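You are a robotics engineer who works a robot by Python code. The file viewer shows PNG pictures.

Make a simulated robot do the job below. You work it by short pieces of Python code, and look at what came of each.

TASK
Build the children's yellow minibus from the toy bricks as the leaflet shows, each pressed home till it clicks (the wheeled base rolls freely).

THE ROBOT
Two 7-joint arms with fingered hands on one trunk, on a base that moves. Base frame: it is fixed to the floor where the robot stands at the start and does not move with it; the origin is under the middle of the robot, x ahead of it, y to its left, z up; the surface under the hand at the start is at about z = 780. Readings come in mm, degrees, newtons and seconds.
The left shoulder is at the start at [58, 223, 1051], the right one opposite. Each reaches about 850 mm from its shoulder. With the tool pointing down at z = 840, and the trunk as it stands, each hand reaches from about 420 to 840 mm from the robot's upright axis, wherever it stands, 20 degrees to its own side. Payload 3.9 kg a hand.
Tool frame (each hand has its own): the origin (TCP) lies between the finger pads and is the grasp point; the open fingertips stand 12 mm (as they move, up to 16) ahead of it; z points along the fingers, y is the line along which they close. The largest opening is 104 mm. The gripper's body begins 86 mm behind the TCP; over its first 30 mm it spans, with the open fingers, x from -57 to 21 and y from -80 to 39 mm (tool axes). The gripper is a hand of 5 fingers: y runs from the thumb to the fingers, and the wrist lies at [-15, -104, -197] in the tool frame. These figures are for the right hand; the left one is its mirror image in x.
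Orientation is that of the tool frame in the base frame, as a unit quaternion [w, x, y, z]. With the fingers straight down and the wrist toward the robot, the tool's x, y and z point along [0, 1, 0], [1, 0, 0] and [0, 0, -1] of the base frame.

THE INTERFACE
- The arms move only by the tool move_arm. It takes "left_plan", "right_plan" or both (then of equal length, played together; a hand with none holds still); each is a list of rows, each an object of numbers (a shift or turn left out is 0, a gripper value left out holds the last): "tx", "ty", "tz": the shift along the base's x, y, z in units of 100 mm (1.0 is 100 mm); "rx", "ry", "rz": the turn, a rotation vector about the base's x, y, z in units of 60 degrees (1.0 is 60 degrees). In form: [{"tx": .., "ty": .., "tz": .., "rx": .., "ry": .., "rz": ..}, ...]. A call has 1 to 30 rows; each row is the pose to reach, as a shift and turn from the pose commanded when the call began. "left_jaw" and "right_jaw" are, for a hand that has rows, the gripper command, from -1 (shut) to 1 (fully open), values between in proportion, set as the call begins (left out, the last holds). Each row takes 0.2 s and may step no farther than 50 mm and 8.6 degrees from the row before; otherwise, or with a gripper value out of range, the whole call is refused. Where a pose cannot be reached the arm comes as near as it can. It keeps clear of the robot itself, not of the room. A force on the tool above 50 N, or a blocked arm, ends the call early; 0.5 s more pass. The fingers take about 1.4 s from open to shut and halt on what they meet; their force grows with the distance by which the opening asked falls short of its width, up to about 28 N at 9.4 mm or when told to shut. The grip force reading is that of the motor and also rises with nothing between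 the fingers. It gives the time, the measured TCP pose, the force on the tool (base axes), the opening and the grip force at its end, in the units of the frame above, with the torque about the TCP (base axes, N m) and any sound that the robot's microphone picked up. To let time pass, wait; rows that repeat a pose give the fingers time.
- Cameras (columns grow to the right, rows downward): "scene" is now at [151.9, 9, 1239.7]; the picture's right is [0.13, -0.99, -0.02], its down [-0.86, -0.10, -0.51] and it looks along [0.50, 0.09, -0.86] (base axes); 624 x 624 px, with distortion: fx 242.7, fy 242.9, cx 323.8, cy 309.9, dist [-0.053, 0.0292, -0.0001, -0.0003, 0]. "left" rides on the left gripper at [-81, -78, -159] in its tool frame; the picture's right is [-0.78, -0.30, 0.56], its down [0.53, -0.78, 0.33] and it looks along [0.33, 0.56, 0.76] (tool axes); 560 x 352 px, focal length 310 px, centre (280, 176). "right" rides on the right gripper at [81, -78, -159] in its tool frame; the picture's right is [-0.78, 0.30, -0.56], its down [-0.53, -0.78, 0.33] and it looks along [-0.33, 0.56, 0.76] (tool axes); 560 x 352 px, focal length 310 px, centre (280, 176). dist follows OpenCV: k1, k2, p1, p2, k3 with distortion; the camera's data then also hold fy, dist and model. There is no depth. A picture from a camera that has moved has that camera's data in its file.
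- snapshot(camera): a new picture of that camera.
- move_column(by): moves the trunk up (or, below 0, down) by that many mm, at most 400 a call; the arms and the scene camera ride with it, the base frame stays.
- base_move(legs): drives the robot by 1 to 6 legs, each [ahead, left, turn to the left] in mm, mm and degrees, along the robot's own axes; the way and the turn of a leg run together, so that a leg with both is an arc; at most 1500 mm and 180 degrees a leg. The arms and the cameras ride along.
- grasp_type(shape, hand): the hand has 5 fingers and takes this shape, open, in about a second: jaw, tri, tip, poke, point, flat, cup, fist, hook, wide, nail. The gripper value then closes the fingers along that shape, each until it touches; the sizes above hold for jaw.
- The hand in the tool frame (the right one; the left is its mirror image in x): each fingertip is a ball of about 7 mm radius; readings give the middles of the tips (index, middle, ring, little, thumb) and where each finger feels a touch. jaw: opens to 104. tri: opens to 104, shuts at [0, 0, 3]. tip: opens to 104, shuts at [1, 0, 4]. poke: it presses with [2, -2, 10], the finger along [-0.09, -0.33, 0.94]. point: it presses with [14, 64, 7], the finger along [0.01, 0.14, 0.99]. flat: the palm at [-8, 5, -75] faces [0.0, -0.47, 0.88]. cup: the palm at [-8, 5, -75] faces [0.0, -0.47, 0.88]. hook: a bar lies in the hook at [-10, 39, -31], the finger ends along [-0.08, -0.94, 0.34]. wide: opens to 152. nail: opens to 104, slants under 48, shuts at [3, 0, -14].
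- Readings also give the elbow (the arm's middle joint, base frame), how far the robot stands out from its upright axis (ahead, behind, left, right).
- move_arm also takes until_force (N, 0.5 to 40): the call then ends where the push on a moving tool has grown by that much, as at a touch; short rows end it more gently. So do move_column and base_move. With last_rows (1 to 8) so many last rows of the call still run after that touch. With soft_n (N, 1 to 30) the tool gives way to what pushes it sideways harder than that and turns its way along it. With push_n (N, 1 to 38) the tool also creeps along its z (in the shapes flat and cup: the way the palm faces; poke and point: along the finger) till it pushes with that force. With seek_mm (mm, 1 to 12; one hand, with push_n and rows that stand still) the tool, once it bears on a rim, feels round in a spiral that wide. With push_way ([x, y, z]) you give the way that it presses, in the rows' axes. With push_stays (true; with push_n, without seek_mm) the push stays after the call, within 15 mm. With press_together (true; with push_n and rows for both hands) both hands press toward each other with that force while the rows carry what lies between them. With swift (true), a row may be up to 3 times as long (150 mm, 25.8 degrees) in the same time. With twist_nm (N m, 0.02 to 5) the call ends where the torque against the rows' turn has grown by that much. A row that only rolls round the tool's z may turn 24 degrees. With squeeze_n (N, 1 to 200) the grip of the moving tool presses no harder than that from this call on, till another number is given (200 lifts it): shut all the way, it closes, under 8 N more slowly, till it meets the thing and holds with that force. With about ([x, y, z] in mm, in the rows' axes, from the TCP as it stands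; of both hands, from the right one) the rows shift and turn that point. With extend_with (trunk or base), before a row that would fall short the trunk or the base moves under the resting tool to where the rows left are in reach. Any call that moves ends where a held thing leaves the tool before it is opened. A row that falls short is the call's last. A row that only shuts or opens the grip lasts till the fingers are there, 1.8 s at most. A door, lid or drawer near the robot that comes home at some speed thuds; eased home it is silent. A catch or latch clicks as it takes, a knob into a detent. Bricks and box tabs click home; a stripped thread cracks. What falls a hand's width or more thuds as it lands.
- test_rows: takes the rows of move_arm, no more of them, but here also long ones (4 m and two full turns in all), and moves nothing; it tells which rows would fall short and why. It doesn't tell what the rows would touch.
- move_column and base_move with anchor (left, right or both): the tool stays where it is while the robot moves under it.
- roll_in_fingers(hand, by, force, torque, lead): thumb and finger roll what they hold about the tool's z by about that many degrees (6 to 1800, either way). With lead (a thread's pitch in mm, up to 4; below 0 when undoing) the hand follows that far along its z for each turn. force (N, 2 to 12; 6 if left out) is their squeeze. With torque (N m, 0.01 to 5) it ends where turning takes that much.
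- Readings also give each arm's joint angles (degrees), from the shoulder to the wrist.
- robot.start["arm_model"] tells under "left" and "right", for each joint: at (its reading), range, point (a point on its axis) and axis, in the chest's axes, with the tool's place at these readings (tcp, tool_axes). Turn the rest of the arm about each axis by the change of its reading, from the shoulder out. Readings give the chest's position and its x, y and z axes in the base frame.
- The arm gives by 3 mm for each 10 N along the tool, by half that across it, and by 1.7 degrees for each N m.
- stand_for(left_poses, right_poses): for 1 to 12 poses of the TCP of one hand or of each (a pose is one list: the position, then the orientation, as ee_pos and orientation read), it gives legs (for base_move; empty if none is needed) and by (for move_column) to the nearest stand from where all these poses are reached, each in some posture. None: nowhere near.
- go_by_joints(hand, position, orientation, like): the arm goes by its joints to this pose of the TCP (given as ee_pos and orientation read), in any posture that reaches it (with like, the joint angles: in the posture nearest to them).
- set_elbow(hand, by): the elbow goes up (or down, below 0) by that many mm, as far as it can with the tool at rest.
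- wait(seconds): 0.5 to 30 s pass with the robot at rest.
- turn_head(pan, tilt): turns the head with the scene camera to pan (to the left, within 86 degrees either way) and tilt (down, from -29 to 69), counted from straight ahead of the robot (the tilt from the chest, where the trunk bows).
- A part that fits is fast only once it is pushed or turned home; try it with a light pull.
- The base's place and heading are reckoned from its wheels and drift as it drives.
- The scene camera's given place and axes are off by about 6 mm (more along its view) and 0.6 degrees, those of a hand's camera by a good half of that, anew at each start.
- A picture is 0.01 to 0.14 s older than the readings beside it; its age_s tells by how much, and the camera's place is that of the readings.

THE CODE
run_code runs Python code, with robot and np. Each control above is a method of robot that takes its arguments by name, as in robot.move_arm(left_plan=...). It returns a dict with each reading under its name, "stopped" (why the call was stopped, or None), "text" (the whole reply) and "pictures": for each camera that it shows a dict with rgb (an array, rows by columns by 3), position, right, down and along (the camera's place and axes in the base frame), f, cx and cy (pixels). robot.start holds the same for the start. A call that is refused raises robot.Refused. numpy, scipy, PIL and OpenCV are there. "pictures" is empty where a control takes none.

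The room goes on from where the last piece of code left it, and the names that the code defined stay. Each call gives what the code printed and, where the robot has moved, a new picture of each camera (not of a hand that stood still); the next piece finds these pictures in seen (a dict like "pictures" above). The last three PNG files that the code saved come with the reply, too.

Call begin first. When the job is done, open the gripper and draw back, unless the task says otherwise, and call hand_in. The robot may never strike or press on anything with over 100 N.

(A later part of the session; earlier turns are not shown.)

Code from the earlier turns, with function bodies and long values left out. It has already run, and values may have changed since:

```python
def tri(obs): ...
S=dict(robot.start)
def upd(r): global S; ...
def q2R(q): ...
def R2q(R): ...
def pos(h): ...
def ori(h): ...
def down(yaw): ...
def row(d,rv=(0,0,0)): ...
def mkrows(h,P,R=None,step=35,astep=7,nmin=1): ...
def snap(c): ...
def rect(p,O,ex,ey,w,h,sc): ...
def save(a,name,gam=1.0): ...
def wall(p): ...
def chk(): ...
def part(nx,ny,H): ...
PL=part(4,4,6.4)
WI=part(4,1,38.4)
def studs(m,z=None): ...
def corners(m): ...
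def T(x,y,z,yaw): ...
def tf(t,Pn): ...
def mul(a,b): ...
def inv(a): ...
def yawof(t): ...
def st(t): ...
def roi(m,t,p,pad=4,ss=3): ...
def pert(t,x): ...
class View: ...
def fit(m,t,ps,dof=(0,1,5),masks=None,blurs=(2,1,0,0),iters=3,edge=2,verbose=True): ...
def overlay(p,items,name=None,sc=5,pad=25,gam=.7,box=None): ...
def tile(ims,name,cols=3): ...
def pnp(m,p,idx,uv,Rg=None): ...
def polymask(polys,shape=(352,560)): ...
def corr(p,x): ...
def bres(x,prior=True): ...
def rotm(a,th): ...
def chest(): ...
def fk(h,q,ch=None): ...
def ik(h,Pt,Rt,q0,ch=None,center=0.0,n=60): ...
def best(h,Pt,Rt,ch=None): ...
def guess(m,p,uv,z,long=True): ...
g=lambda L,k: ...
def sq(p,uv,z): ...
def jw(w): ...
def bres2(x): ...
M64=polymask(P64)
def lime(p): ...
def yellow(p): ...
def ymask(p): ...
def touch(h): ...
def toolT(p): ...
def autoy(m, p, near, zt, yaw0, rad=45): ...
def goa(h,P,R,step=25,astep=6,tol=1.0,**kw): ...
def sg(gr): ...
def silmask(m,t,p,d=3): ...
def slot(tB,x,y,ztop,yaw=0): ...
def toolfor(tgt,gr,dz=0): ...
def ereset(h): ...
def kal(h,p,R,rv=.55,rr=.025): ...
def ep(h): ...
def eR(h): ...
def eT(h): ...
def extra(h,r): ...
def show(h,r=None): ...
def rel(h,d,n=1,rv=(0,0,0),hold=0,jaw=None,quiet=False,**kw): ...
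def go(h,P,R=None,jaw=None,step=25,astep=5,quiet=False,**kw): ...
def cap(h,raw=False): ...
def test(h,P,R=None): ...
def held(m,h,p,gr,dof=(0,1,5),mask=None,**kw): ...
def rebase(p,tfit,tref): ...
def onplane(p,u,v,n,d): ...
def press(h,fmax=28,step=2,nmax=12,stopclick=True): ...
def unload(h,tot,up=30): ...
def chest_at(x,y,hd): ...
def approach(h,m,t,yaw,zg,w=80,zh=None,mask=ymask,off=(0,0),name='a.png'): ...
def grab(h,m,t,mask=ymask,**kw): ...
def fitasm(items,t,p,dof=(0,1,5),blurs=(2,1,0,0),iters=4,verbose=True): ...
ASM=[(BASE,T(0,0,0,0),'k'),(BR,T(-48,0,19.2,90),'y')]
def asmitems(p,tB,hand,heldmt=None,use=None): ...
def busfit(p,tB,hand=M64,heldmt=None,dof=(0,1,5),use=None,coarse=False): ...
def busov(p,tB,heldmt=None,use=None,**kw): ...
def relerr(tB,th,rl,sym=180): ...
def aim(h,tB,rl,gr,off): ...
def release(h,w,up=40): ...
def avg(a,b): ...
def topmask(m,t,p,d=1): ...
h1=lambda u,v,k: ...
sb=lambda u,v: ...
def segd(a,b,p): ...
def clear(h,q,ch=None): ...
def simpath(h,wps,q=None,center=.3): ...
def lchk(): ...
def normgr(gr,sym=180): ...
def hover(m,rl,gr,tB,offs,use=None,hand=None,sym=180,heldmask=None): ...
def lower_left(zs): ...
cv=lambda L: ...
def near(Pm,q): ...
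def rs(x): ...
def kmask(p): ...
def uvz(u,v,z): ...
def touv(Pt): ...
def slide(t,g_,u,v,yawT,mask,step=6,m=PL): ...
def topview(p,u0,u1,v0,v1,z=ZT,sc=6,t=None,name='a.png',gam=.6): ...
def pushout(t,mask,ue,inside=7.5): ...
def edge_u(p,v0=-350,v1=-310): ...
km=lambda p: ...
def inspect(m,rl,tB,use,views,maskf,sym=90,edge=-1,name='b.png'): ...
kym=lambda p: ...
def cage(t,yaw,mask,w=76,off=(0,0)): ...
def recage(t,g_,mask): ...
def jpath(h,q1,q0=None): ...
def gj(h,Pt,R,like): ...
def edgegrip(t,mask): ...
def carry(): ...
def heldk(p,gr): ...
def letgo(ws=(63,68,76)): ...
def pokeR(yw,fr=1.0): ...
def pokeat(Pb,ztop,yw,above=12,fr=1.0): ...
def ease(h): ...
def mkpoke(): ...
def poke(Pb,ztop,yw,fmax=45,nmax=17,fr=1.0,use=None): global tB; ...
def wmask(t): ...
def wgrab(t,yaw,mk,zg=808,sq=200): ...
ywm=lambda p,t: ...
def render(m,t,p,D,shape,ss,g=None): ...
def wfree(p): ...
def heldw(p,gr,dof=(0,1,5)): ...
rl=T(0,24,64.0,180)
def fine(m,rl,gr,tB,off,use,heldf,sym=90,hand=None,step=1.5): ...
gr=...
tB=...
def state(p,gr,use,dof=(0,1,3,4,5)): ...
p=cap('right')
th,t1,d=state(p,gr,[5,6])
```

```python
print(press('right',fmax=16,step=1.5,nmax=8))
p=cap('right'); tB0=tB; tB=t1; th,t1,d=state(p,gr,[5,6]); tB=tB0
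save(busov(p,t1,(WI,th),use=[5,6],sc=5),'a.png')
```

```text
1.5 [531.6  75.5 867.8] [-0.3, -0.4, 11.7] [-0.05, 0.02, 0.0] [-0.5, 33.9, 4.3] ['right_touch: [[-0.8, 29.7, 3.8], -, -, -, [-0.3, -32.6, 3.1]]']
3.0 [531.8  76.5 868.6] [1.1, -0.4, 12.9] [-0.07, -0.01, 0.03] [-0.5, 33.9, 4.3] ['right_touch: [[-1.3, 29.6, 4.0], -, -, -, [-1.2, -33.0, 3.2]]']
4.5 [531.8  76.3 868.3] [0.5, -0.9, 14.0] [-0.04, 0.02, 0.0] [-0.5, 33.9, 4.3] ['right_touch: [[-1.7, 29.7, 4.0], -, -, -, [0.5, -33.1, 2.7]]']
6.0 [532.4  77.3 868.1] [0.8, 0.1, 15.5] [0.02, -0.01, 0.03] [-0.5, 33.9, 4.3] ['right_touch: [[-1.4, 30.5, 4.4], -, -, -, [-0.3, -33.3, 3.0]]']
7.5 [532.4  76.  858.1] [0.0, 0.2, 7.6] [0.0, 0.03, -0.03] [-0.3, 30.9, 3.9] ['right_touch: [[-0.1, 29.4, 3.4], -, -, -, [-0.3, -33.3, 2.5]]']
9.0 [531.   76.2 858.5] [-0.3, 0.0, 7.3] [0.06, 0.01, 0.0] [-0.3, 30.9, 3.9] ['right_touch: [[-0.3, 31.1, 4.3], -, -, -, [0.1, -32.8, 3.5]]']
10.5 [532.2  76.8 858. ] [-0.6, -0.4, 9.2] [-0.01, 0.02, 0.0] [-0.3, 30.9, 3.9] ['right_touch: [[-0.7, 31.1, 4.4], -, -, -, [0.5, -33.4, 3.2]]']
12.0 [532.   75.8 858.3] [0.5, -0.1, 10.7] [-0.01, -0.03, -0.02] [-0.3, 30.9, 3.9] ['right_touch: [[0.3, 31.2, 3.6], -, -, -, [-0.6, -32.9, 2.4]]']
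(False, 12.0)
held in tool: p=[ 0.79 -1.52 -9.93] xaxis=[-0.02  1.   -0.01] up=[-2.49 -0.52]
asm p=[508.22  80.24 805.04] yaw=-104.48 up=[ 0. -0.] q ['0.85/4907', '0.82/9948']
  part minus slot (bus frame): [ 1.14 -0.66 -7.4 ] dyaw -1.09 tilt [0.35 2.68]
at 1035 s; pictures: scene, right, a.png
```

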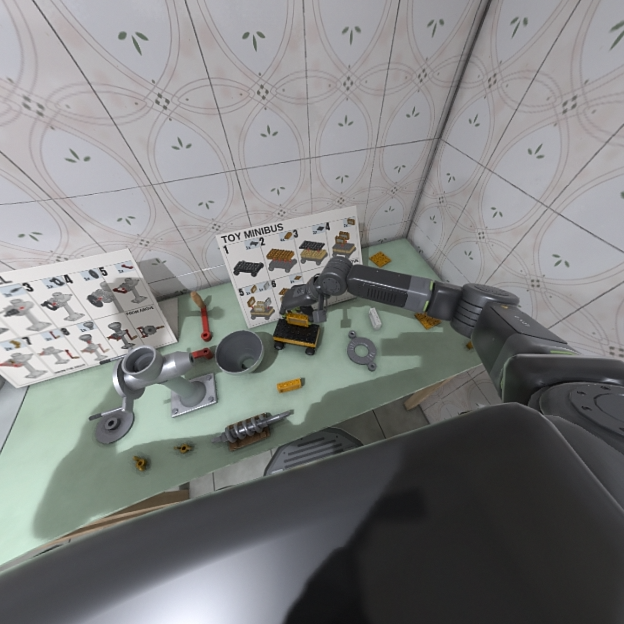

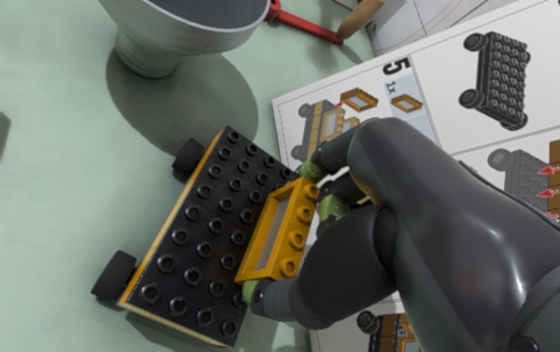

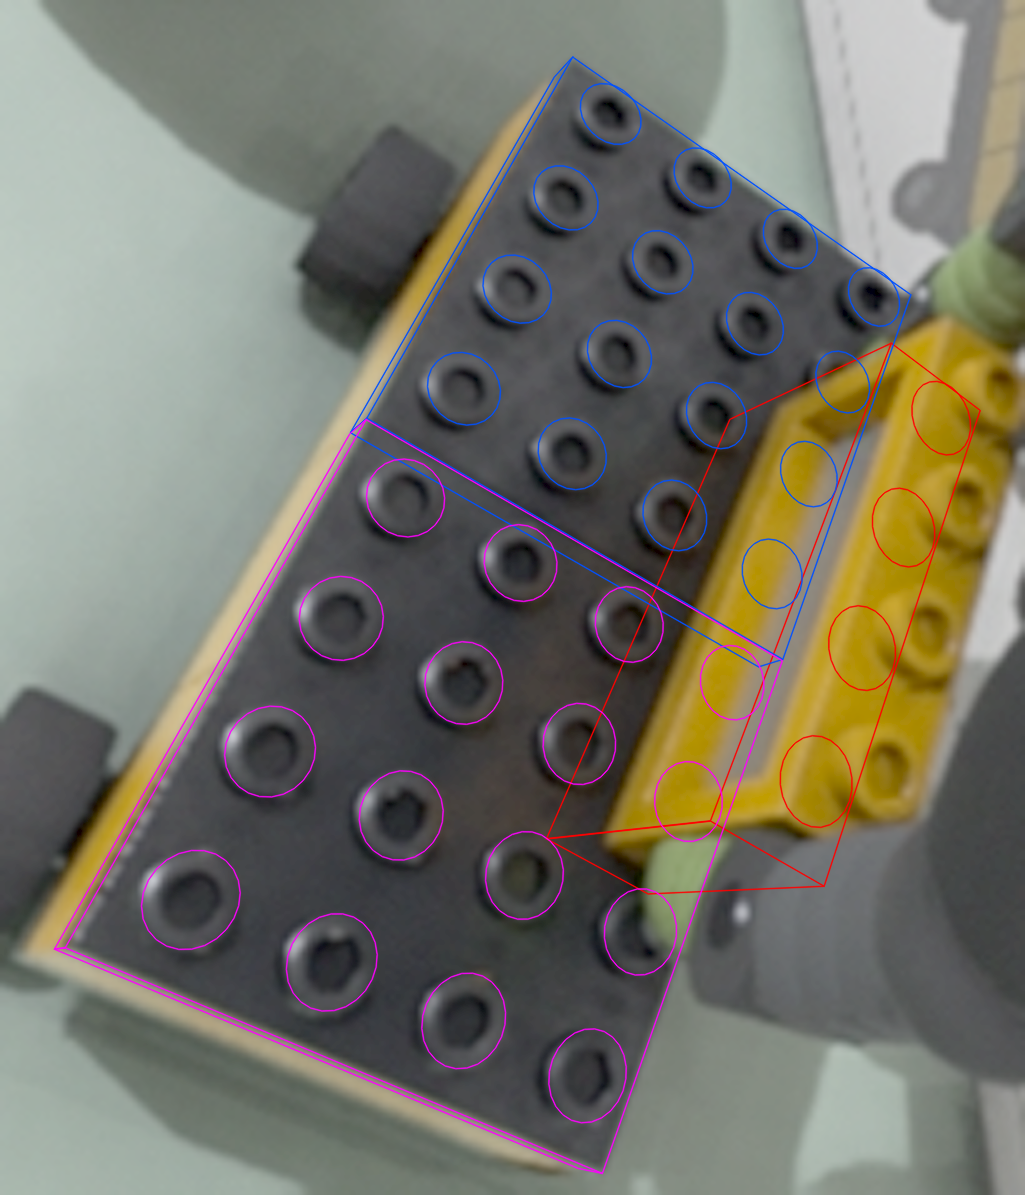

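```python
th=fit(WI,mul(t1,(rl[0]+[0,0,3],rl[1])),p,masks=[wfree(p)],blurs=(2,1,0,0),dof=(2,3,4),iters=5); relerr(t1,th,rl)
th2=fit(WI,th,p,masks=[wfree(p)],blurs=(0,0),dof=range(6),iters=5); relerr(t1,th2,rl); print(sg(mul(inv(toolT(p)),th2)))
overlay(p,[(WI,th),(WI,mul(t1,rl))],'a.png',sc=7,gam=.6)
```

```text
fit p=[531.46  74.24 872.36] yaw=75.52 up=[-0.27  0.09] q ['0.61']
  part minus slot (bus frame): [-0.    0.    3.32] dyaw 0.00 tilt [-0.01 -0.29]
fit p=[532.56  73.94 871.52] yaw=75.52 up=[ 1.08 -0.84] q ['0.70']
  part minus slot (bus frame): [0.01 1.14 2.48] dyaw 0.00 tilt [0.55 1.25]
in tool: p=[ -0.97  -0.42 -19.82] xaxis=[ 0.    1.   -0.01] up=[-1.06 -0.72]
at 1035 s; pictures: a.png
```

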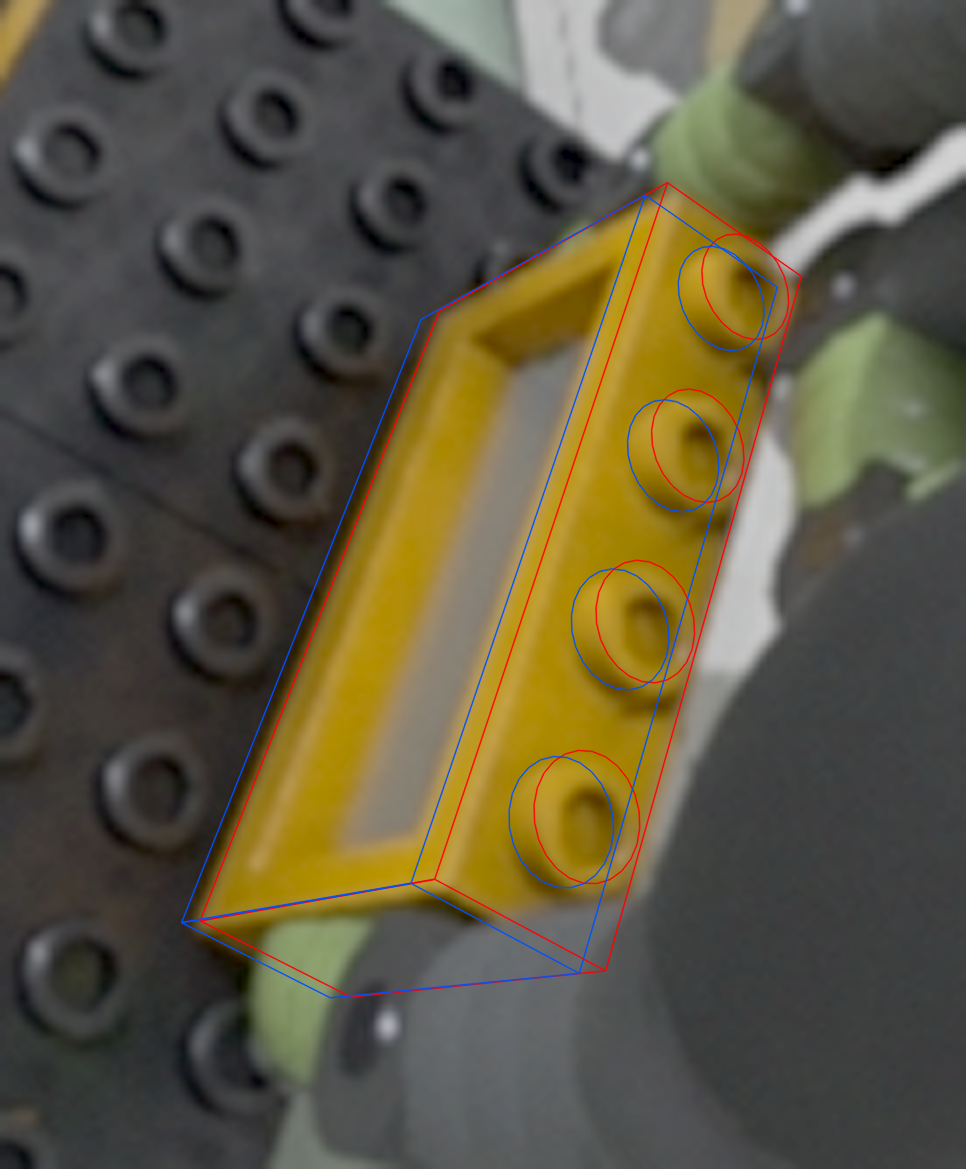

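```python
r=rel('right',[0,0,2],n=2,quiet=True)
rel('right',[0,0,0],hold=2,jaw=-1,squeeze_n=200); print(S['right_fingertips'])
print(press('right',fmax=25,step=1.5,nmax=12))
p=cap('right'); t1=busfit(p,(t1[0]-[0,0,8],t1[1]),heldmt=(WI,th),use=[5,6],dof=(0,1,2,5),coarse=False)
overlay(p,[(WI,mul(t1,rl)),(PL,mul(t1,ASM[6][1]))],'a.png',sc=6,gam=.6)
```

```text
right est [531.72  74.81 855.26] read [532.9  75.2 858.6] yaw 75.6 F [0.2, 0.6, 8.2] T [0.18, -0.01, -0.13] w 46.9 gf 27.9 t 1036.7
      ['right_touch: [[4.0, 30.3, 4.0], -, -, -, [-1.0, -32.3, 2.8]]']
[[4.4, 30.8, 3.3], [-8.6, -2.4, -59.1], [-24.9, -4.2, -65.9], [-36.9, -5.5, -70.4], [-1.3, -34.0, 2.9]]
1.5 [533.   75.2 858.5] [1.8, -0.8, 9.6] [0.08, -0.04, -0.04] [5.4, 31.7, 4.2] ['right_touch: [[4.4, 30.9, 3.8], -, -, -, [-1.2, -31.4, 2.8]]']
3.0 [533.6  76.  859.3] [2.0, -0.4, 12.5] [0.06, 0.01, 0.05] [5.4, 31.7, 4.2] ['right_touch: [[5.3, 31.5, 4.0], -, -, -, [0.0, -31.6, 3.1]]']
4.5 [533.   77.5 857.6] [2.3, -0.6, 14.3] [0.06, -0.02, 0.07] [5.4, 31.7, 4.2] ['right_touch: [[5.0, 31.6, 4.4], -, -, -, [1.4, -32.6, 3.2]]']
6.0 [534.8  74.5 857.9] [3.2, -1.2, 17.4] [0.02, 0.02, 0.15] [5.4, 31.7, 4.2] ['right_touch: [[5.3, 30.5, 4.0], -, -, -, [3.6, -32.9, 3.5]]']
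7.5 [534.5  78.2 857.4] [1.7, -0.4, 18.4] [0.06, 0.01, -0.15] [3.1, 30.5, 3.5] ['right_touch: [[3.8, 31.0, 3.8], -, -, -, [0.3, -32.4, 3.1]]']
9.0 [534.3  78.7 857.2] [1.0, 0.1, 22.6] [-0.04, 0.04, -0.11] [3.1, 30.5, 3.5] ['right_touch: [[4.3, 31.3, 4.3], -, -, -, [-0.3, -31.8, 3.7]]']
10.5 [534.3  78.7 857.1] [0.8, -0.3, 24.8] [-0.06, 0.02, -0.07] [3.1, 30.5, 3.5] ['right_touch: [[4.7, 31.8, 4.3], -, -, -, [-0.5, -32.3, 3.3]]']
12.0 [534.3  76.7 856.6] [1.0, -0.6, 25.4] [-0.05, 0.04, -0.13] [3.1, 30.5, 3.5] ['right_touch: [[4.2, 31.3, 4.2], -, -, -, [-0.7, -32.1, 3.8]]']
(False, 12.0)
  (pose off by [ 1.48  2.92 14.13] )
asm p=[510.11  81.21 799.33] yaw=-103.90 up=[ 0. -0.] q ['0.12/5515', '0.25/10069']
at 1042 s; pictures: scene, right, a.png
```

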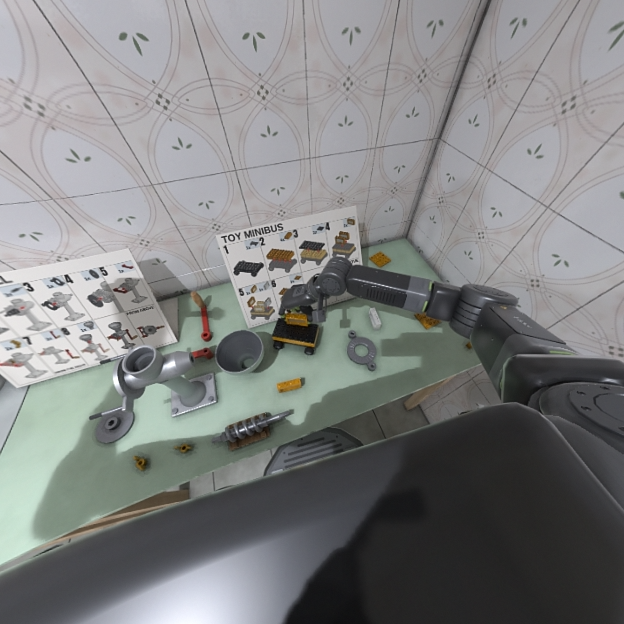

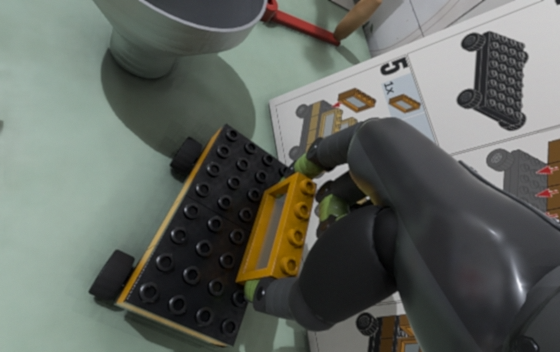

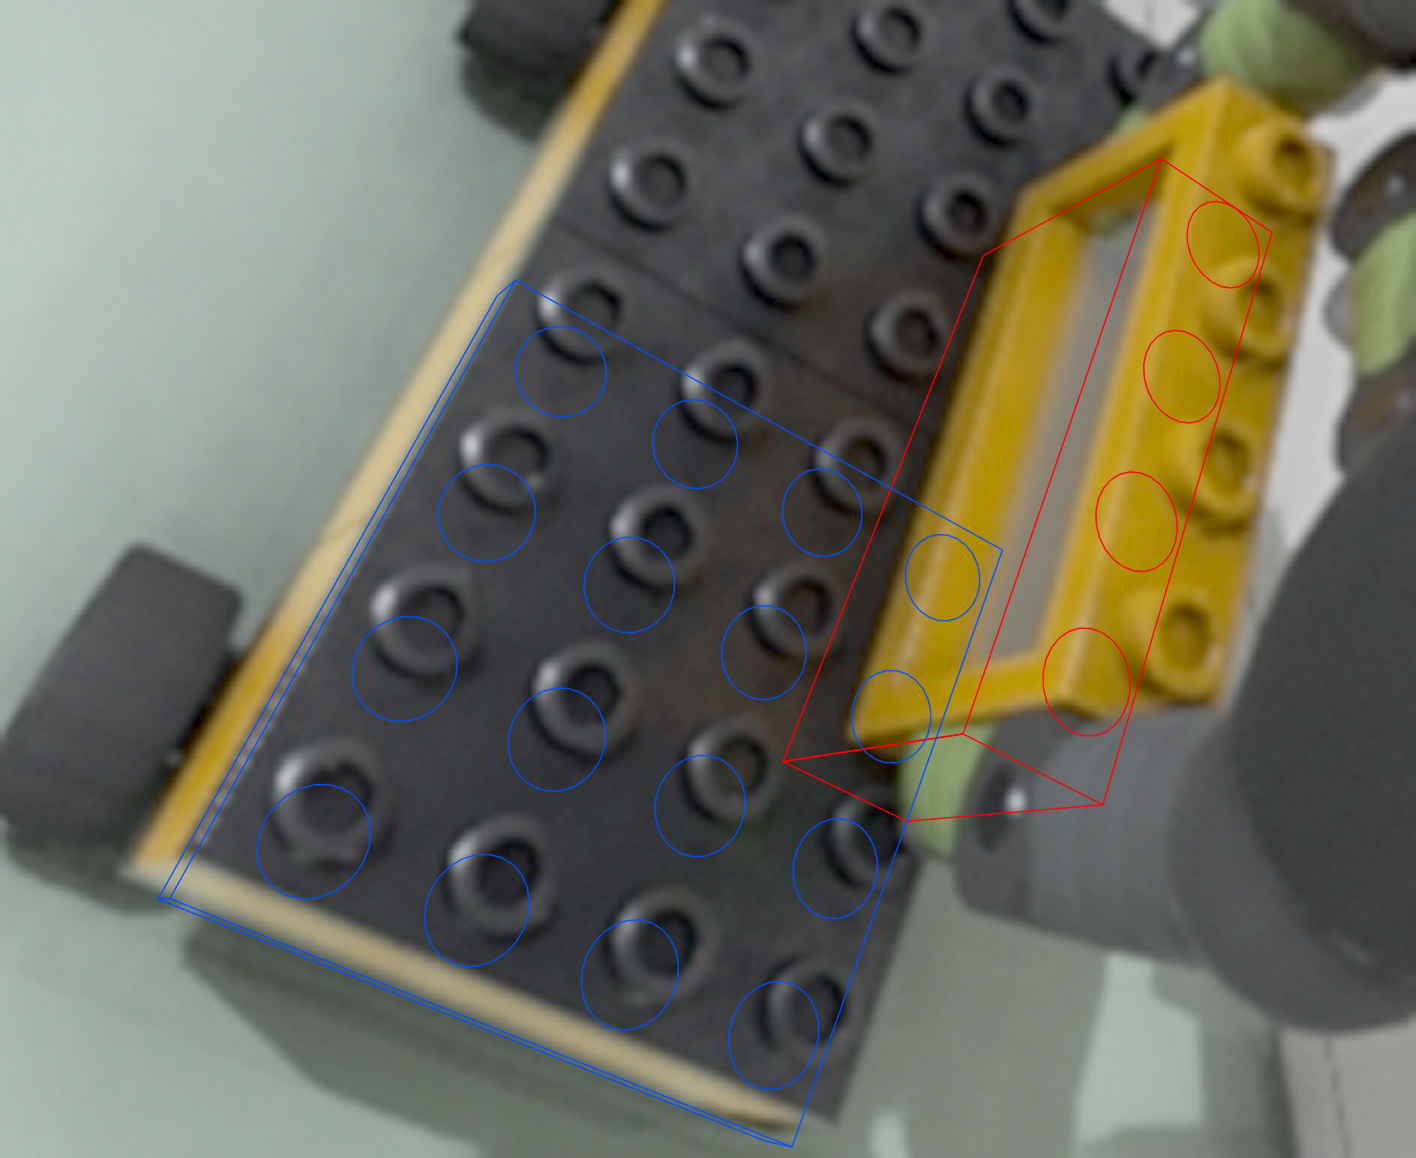

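```python
def measure(p,tB,rl,use,m=WI,z0=3,mk=None,coarse=True,dz=0):
    t1=busfit(p,(tB[0]+[0,0,dz],tB[1]),heldmt=(m,mul((tB[0]+[0,0,dz],tB[1]),(rl[0]+[0,0,z0],rl[1]))),use=use,dof=(0,1,2,5),coarse=coarse)
    t1=busfit(p,t1,heldmt=(m,mul(t1,(rl[0]+[0,0,z0],rl[1]))),use=use,dof=range(6))
    mk=wfree(p) if mk is None else mk
    th=fit(m,mul(t1,(rl[0]+[0,0,z0],rl[1])),p,masks=[mk],blurs=(3,2,1,0),dof=(0,1,5),iters=5,verbose=False)
    th=fit(m,th,p,masks=[mk],blurs=(1,0,0),dof=range(6),iters=6); relerr(t1,th,rl)
    print('  bottom corners vs seat:',np.round(tf(mul(inv(t1),th),corners(m)[4:])-tf(rl,corners(m)[4:]),1).tolist())
    return t1,th
t1,th=measure(p,tB,rl,[5,6]); im1=overlay(p,[(WI,th),(PL,mul(t1,ASM[6][1]))],sc=5,gam=.6,pad=10)
upd(robot.move_arm(right_plan=[row([0,0,1.5*(i+1)]) for i in range(8)])); print(S['right_force'])
ereset('right'); p=cap('right'); t1,th=measure(p,tB,rl,[5,6]); im2=overlay(p,[(WI,th),(PL,mul(t1,ASM[6][1]))],sc=5,gam=.6,pad=10)
tile([im1,im2],'a.png')
```

```text
asm p=[508.66  83.94 811.42] yaw=-104.08 up=[ 0. -0.] q ['0.82/5378', '0.82/10647']
asm p=[508.3   83.59 811.85] yaw=-104.17 up=[0.27 0.51] q ['0.83/5380', '0.83/10776']
fit p=[531.85  78.11 878.6 ] yaw=79.90 up=[ 0.74 -0.28] q ['0.72']
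  part minus slot (bus frame): [0.21 0.02 2.81] dyaw 4.07 tilt [0.66 0.66]
  bottom corners vs seat: [[0.4, -2.7, 3.3], [0.2, 1.9, 2.5], [-0.9, 1.8, 2.3], [-0.7, -2.7, 3.1]]
[1.3, -0.1, 7.4]
asm p=[507.74  81.68 811.65] yaw=-104.29 up=[ 0. -0.] q ['0.83/5391', '0.83/10671']
asm p=[507.82  81.71 811.63] yaw=-104.30 up=[-0.26  0.  ] q ['0.84/5325', '0.82/10695']
fit p=[530.76  75.77 878.15] yaw=80.30 up=[ 0.22 -0.82] q ['0.71']
  part minus slot (bus frame): [ 0.02 -0.02  2.42] dyaw 4.60 tilt [0.68 0.66]
  bottom corners vs seat: [[0.3, -3.0, 2.9], [0.1, 2.1, 2.1], [-1.2, 2.1, 1.9], [-1.0, -3.0, 2.7]]
at 1044 s; pictures: scene
```

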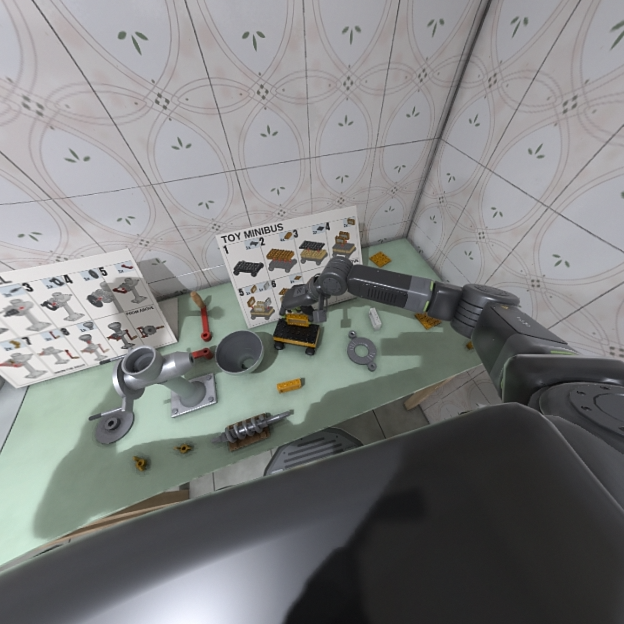

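```python
rel('right',[0,0,0],hold=3,jaw=-1,squeeze_n=10); print(S['right_fingertips'])
p=cap('right'); t1,th=measure(p,t1,rl,[5,6],coarse=False); im1=overlay(p,[(WI,th),(PL,mul(t1,ASM[6][1]))],sc=5,gam=.6,pad=10)
ease('right'); ereset('right')
p=cap('right'); t1,th=measure(p,t1,rl,[5,6],coarse=False); im2=overlay(p,[(WI,th),(PL,mul(t1,ASM[6][1]))],sc=5,gam=.6,pad=10)
print(sg(mul(inv(toolT(p)),th)))
tile([im1,im2],'a.png')
```

```text
right est [532.11  75.5  858.23] read [530.   76.4 857.6] yaw 75.5 F [-1.6, -0.5, 6.9] T [0.08, 0.0, -0.01] w 49.8 gf 9.8 t 1045.5
      ['right_touch: [[0.8, 29.7, 3.6], -, -, -, [-1.1, -32.3, 2.8]]']
[[1.2, 30.6, 3.7], [-8.6, -2.4, -59.1], [-24.9, -4.2, -65.9], [-36.9, -5.5, -70.4], [-0.9, -35.1, 2.8]]
asm p=[508.87  80.4  812.27] yaw=-104.41 up=[-0.26  0.01] q ['0.85/5111', '0.82/10633']
asm p=[508.91  80.55 812.08] yaw=-104.36 up=[-0.18 -0.21] q ['0.84/5350', '0.82/10698']
fit p=[532.11  74.2  878.9 ] yaw=77.02 up=[ 0.05 -1.16] q ['0.70']
  part minus slot (bus frame): [0.12 0.19 2.77] dyaw 1.38 tilt [0.86 0.46]
  bottom corners vs seat: [[-0.3, -0.9, 3.3], [-0.3, 0.7, 2.3], [-0.7, 0.7, 2.2], [-0.6, -0.9, 3.2]]
right est [531.05  75.03 860.33] read [530.3  74.7 859.7] yaw 75.5 F [0.5, -0.7, 1.0] T [0.02, -0.04, 0.01] w 50.5 gf 10.3 t 1047.0
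asm p=[507.52  79.39 811.58] yaw=-104.08 up=[-0.18 -0.21] q ['0.84/5224', '0.81/10707']
asm p=[507.41  79.2  811.83] yaw=-104.14 up=[-0.2   0.07] q ['0.84/5349', '0.83/10675']
fit p=[531.68  73.84 879.09] yaw=80.98 up=[-0.9   0.52] q ['0.72']
  part minus slot (bus frame): [-0.7   1.1   3.17] dyaw 5.12 tilt [-0.26 -0.79]
  bottom corners vs seat: [[0.3, -1.2, 2.9], [0.1, 4.5, 3.3], [-1.4, 4.4, 3.5], [-1.1, -1.3, 3.1]]
in tool: p=[ -1.08  -0.87 -19.96] xaxis=[0.09 1.   0.  ] up=[0.95 0.1 ]
at 1047 s; pictures: scene, right
```

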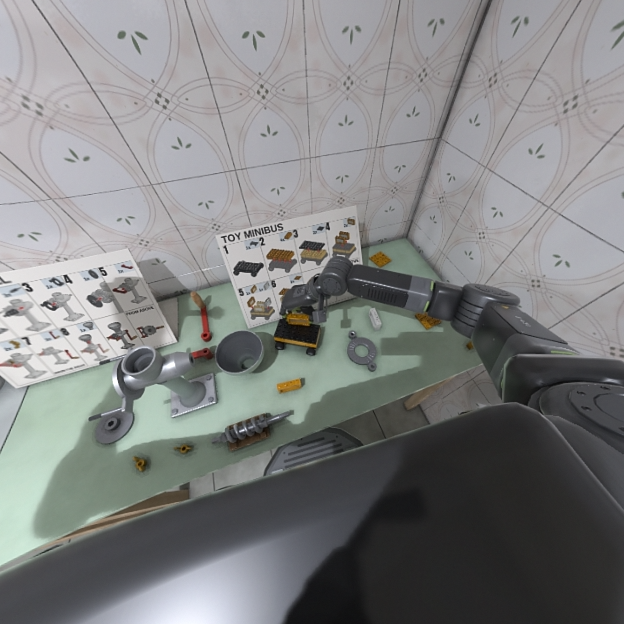

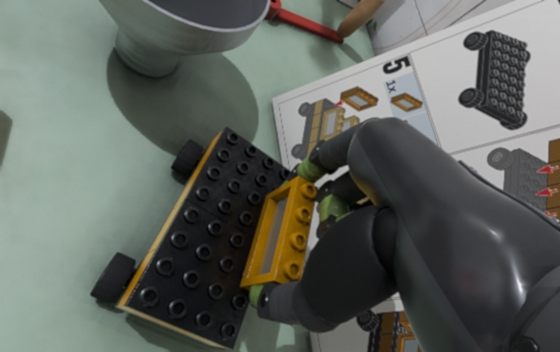

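```python
print(im1.shape,im2.shape,S['right_fingertips'],touch('right'))
overlay(p,[(WI,th),(WI,mul(t1,rl))],'a.png',sc=7,gam=.6,pad=30)
```

```text
(935, 1080, 3) (935, 1075, 3) [[2.4, 30.9, 3.2], [-8.6, -2.4, -59.1], [-24.9, -4.2, -65.9], [-36.9, -5.5, -70.4], [-4.4, -35.2, 2.2]] ['right_touch: [[1.2, 29.8, 4.4], -, -, -, [-3.6, -33.1, 2.9]]']
at 1047 s; pictures: a.png
```

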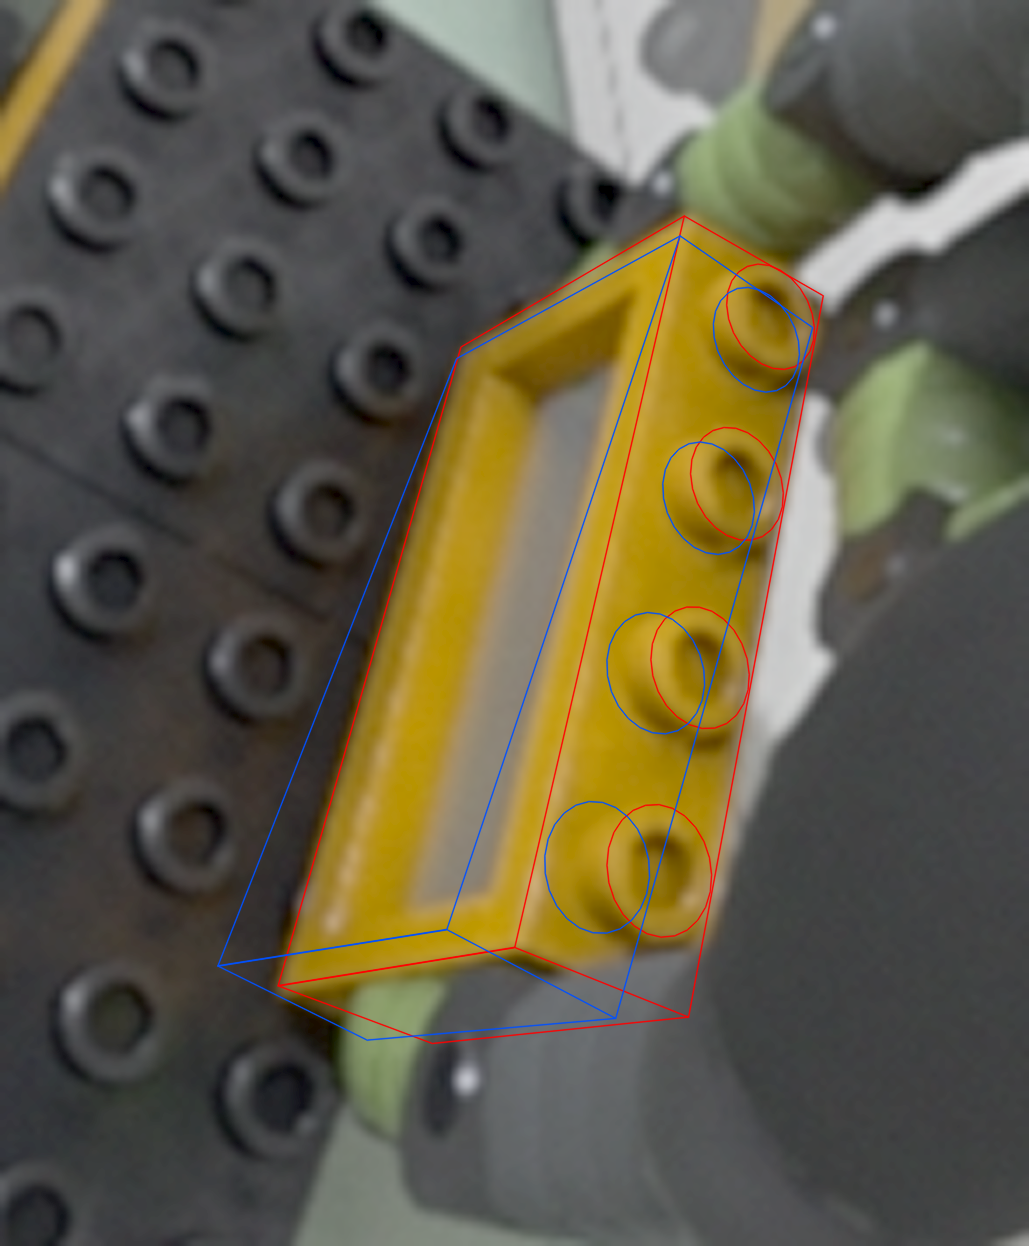

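```python
rel('right',[0,0,4],n=4); print(S['right_fingertips'])
rel('right',[0,0,0],hold=4,jaw=-1,squeeze_n=5); print(S['right_fingertips'])
gr=normgr(mul(inv(toolT(p)),th))
p=cap('right'); th=fit(WI,mul(toolT(p),gr),p,masks=[wfree(p)],blurs=(3,2,1,0),iters=5); th,gr=heldw(p,mul(inv(toolT(p)),th),dof=(0,1,3,4,5))
tB=busfit(p,T(*t1[0][:2],811.6,yawof(t1)),heldmt=(WI,th),use=[5,6]); relerr(tB,th,rl)
overlay(p,[(WI,th),(WI,mul(tB,rl))],'a.png',sc=7,gam=.6,pad=30)
```

```text
right est [530.87  74.49 862.79] read [530.9  73.8 862.2] yaw 75.6 F [0.1, 0.7, -0.2] T [0.02, 0.02, -0.01] w 50.5 gf 9.7 t 1048.2
      ['right_touch: [[1.9, 29.9, 3.9], -, -, -, [-4.1, -33.4, 2.2]]']
[[2.4, 30.9, 3.2], [-8.6, -2.4, -59.1], [-24.9, -4.2, -65.9], [-36.9, -5.5, -70.4], [-4.4, -35.2, 2.2]]
right est [530.87  74.49 862.79] read [531.1  73.8 862.2] yaw 75.6 F [0.6, 0.5, -0.7] T [0.0, -0.02, -0.01] w 51.8 gf 5.8 t 1049.2
      ['right_touch: [[0.8, 29.6, 3.9], -, -, -, [-3.0, -33.8, 3.2]]']
[[1.0, 30.6, 3.7], [-9.7, -3.1, -58.1], [-24.9, -4.2, -65.9], [-36.9, -5.5, -70.4], [-3.0, -36.2, 3.0]]
fit p=[531.57  73.28 882.74] yaw=79.49 up=[-0.89  0.56] q ['0.69']
held in tool: p=[ -1.24  -1.   -19.96] xaxis=[0.07 1.   0.  ] up=[-0.3   0.19]
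asm p=[507.08  79.6  811.6 ] yaw=-104.11 up=[ 0. -0.] q ['0.83/5457', '0.82/10683']
  part minus slot (bus frame): [0.15 1.49 7.14] dyaw 3.54 tilt [-0.39  0.25]
at 1049 s; pictures: scene, right, a.png
```

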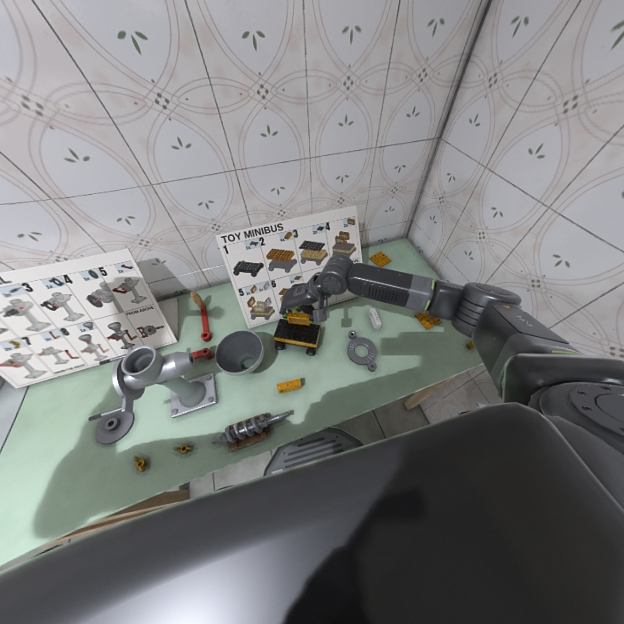

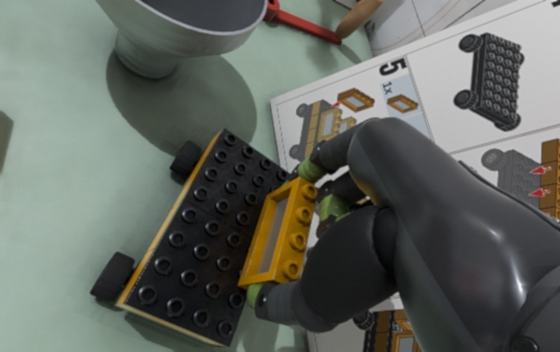

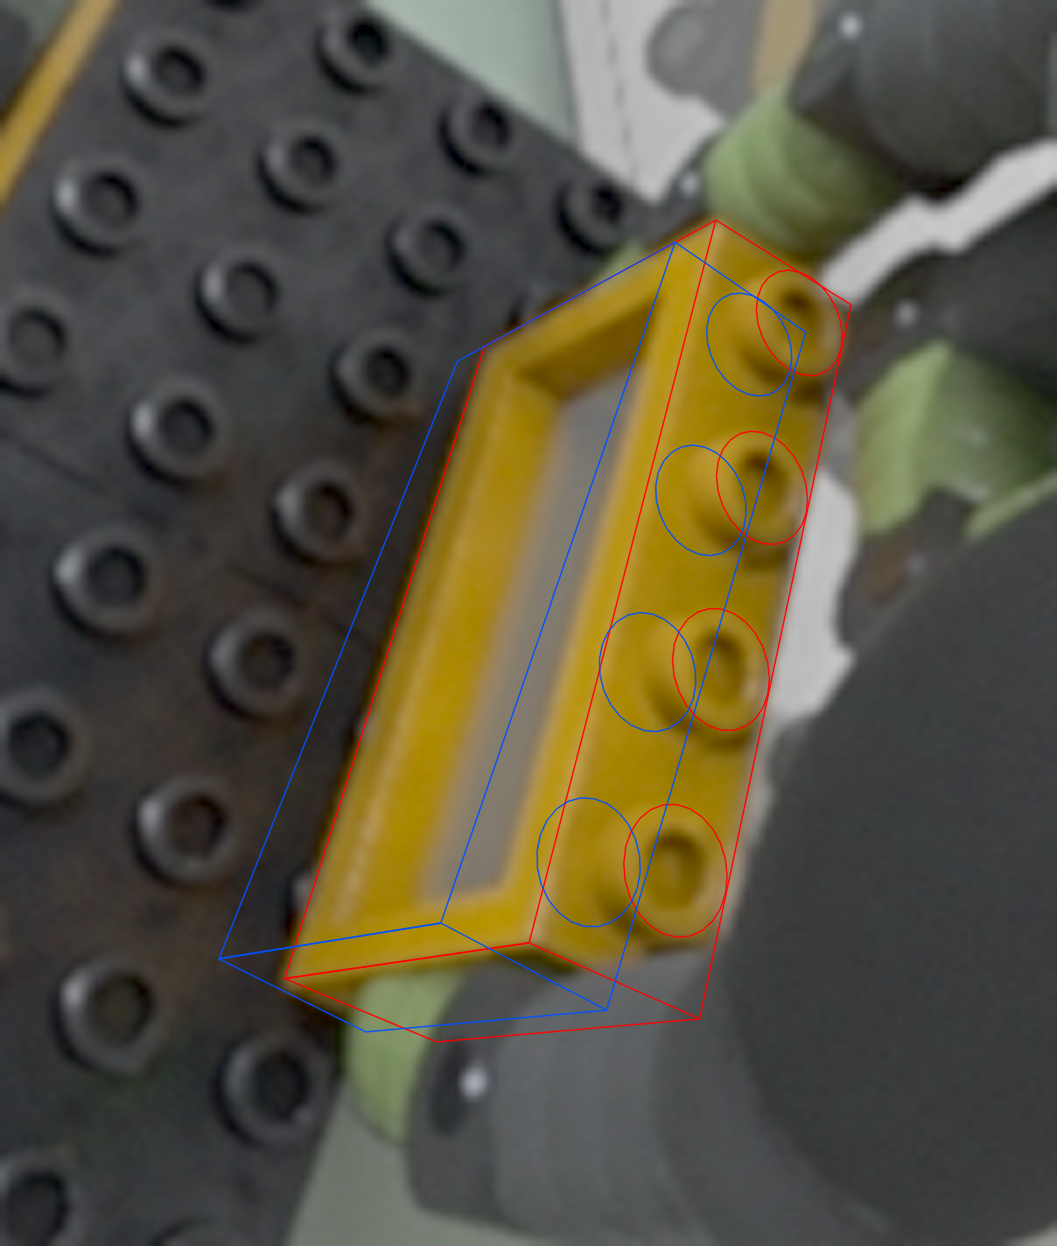

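```python
rel('right',[0,0,25],n=5,quiet=True)
tt=T(398,-15,817.8,70); Pa,Ra=mul(tt,inv(gr)); print(test('right',Pa,Ra))
go('right',Pa+[0,0,85],Ra,step=10,astep=3,quiet=True)
p=cap('right'); th,gr=heldw(p,gr,dof=(0,1,3,4,5)); Pa,Ra=mul(tt,inv(gr))
go('right',Pa+[0,0,8],Ra,step=6,until_force=3); print(S['right_joint angles'])
r=rel('right',[0,0,-12],n=12,until_force=2)
print('window top z by hand',mul(eT('right'),gr)[0])
```

```text
every row is in reach
held in tool: p=[ -1.35  -1.47 -19.96] xaxis=[ 0.07  1.   -0.  ] up=[ 1.21 -0.2 ]
right est [397.16 -12.74 805.77] read [397.5 -12.3 805.6] yaw 65.8 F [-0.4, 0.1, 1.1] T [-0.02, 0.03, -0.03] w 52.4 gf 4.7 t 1058.5
      ['right_touch: [[1.6, 30.0, 4.1], -, -, -, [-2.5, -34.2, 3.3]]']
[28.3, 50.5, -71.7, 117.5, 33.8, -43.2, 16.5]
right est [397.38 -12.97 797.1 ] read [397.9 -13.5 797.1] yaw 65.8 F [-0.6, 0.2, 1.8] T [0.04, -0.01, -0.04] w 52.0 gf 5.2 t 1061.4
      ["stopped in row 12 (right hand): the force on the tool changed by as much as was asked; the commanded pose now lies on the row's line, as far along as the tool got", 'right_touch: [[1.3, 29.9, 3.7], -, -, -, [-2.7, -33.4, 2.6]]']
window top z by hand [398.44 -15.02 817.03]
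at 1061 s; pictures: scene, right
```

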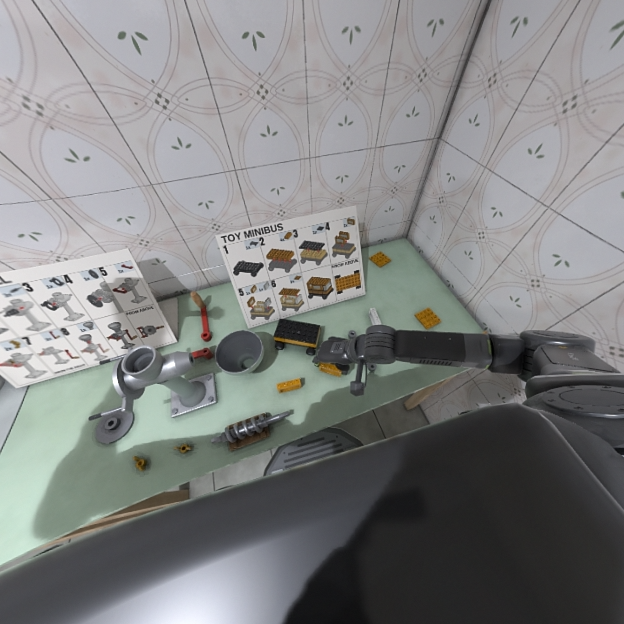

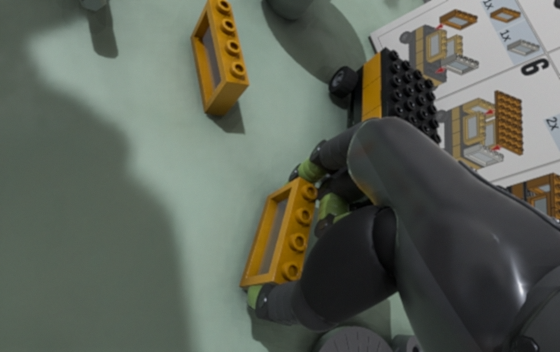

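```python
for w in (56,62,68,76,84):
    rel('right',[0,0,0],hold=1,jaw=jw(w),quiet=True); print(w,S['right_grip_width'],S['right_fingertips'][0],S['right_fingertips'][4],touch('right'))
p=cap('right'); t=fit(WI,T(398.4,-15,817.8,70),p,masks=[wfree(p)],blurs=(2,1,0,0))
rel('right',[0,0,38],n=10,quiet=True)
wfm=lambda p,t: wfree(p)
t,gr=wgrab(t,yawof(t),wfm,zg=809)
```

```text
56 57.5 [0.4, 32.9, 4.3] [-4.0, -37.1, 3.8] []
62 64.6 [0.1, 38.1, 3.7] [-0.3, -40.1, 3.8] []
68 69.6 [0.3, 41.3, 4.3] [0.0, -41.0, 2.8] []
76 77.9 [0.4, 44.9, 3.7] [-0.4, -46.7, 3.3] []
84 86.2 [-0.8, 50.6, 3.5] [-0.8, -50.1, 3.4] []
fit p=[397.86 -14.36 817.8 ] yaw=68.62 up=[0. 0.] q ['0.77']
fit p=[397.56 -14.85 817.8 ] yaw=69.17 up=[0. 0.] q ['0.82']
right est [397.66 -14.99 809.23] read [397.  -15.1 810. ] yaw 69.2 F [-0.7, -0.6, 0.0] T [-0.01, 0.02, -0.02] w 86.2 gf 0.1 t 1071.3
fit p=[396.99 -14.38 817.8 ] yaw=68.02 up=[0. 0.] q ['0.81']
in tool: p=[ 0.82  0.57 -8.48] xaxis=[-0.02  1.   -0.  ] up=[ 0.04 -0.07]
[[-0.2, 41.7, 4.7], [-9.1, -3.1, -46.7], [-25.1, -7.2, -56.2], [-36.2, -8.0, -62.7], [0.4, -43.1, 3.2]]
fit p=[397.66 -14.27 817.8 ] yaw=68.31 up=[0. 0.] q ['0.81']
in tool: p=[-0.4   0.12 -8.96] xaxis=[0. 1. 0.] up=[0.01 0.07]
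right est [397.26 -14.22 808.84] read [397.  -13.8 808.4] yaw 68.1 F [-0.2, 0.4, 0.8] T [0.01, 0.02, 0.03] w 60.7 gf 6.1 t 1075.3
      ['right_touch: [[0.8, 31.4, 4.0], -, -, -, [0.2, -32.9, 3.3]]']
[[0.0, 35.7, 4.2], [-9.4, -2.6, -57.1], [-24.1, -7.2, -64.0], [-35.7, -7.4, -68.9], [-0.3, -39.7, 2.9]]
fit p=[397.69 -15.49 817.8 ] yaw=68.44 up=[0. 0.] q ['0.80']
in tool: p=[-0.87 -1.01 -8.96] xaxis=[0.01 1.   0.  ] up=[0.01 0.07]
at 1075 s; pictures: scene, right, a.png
```

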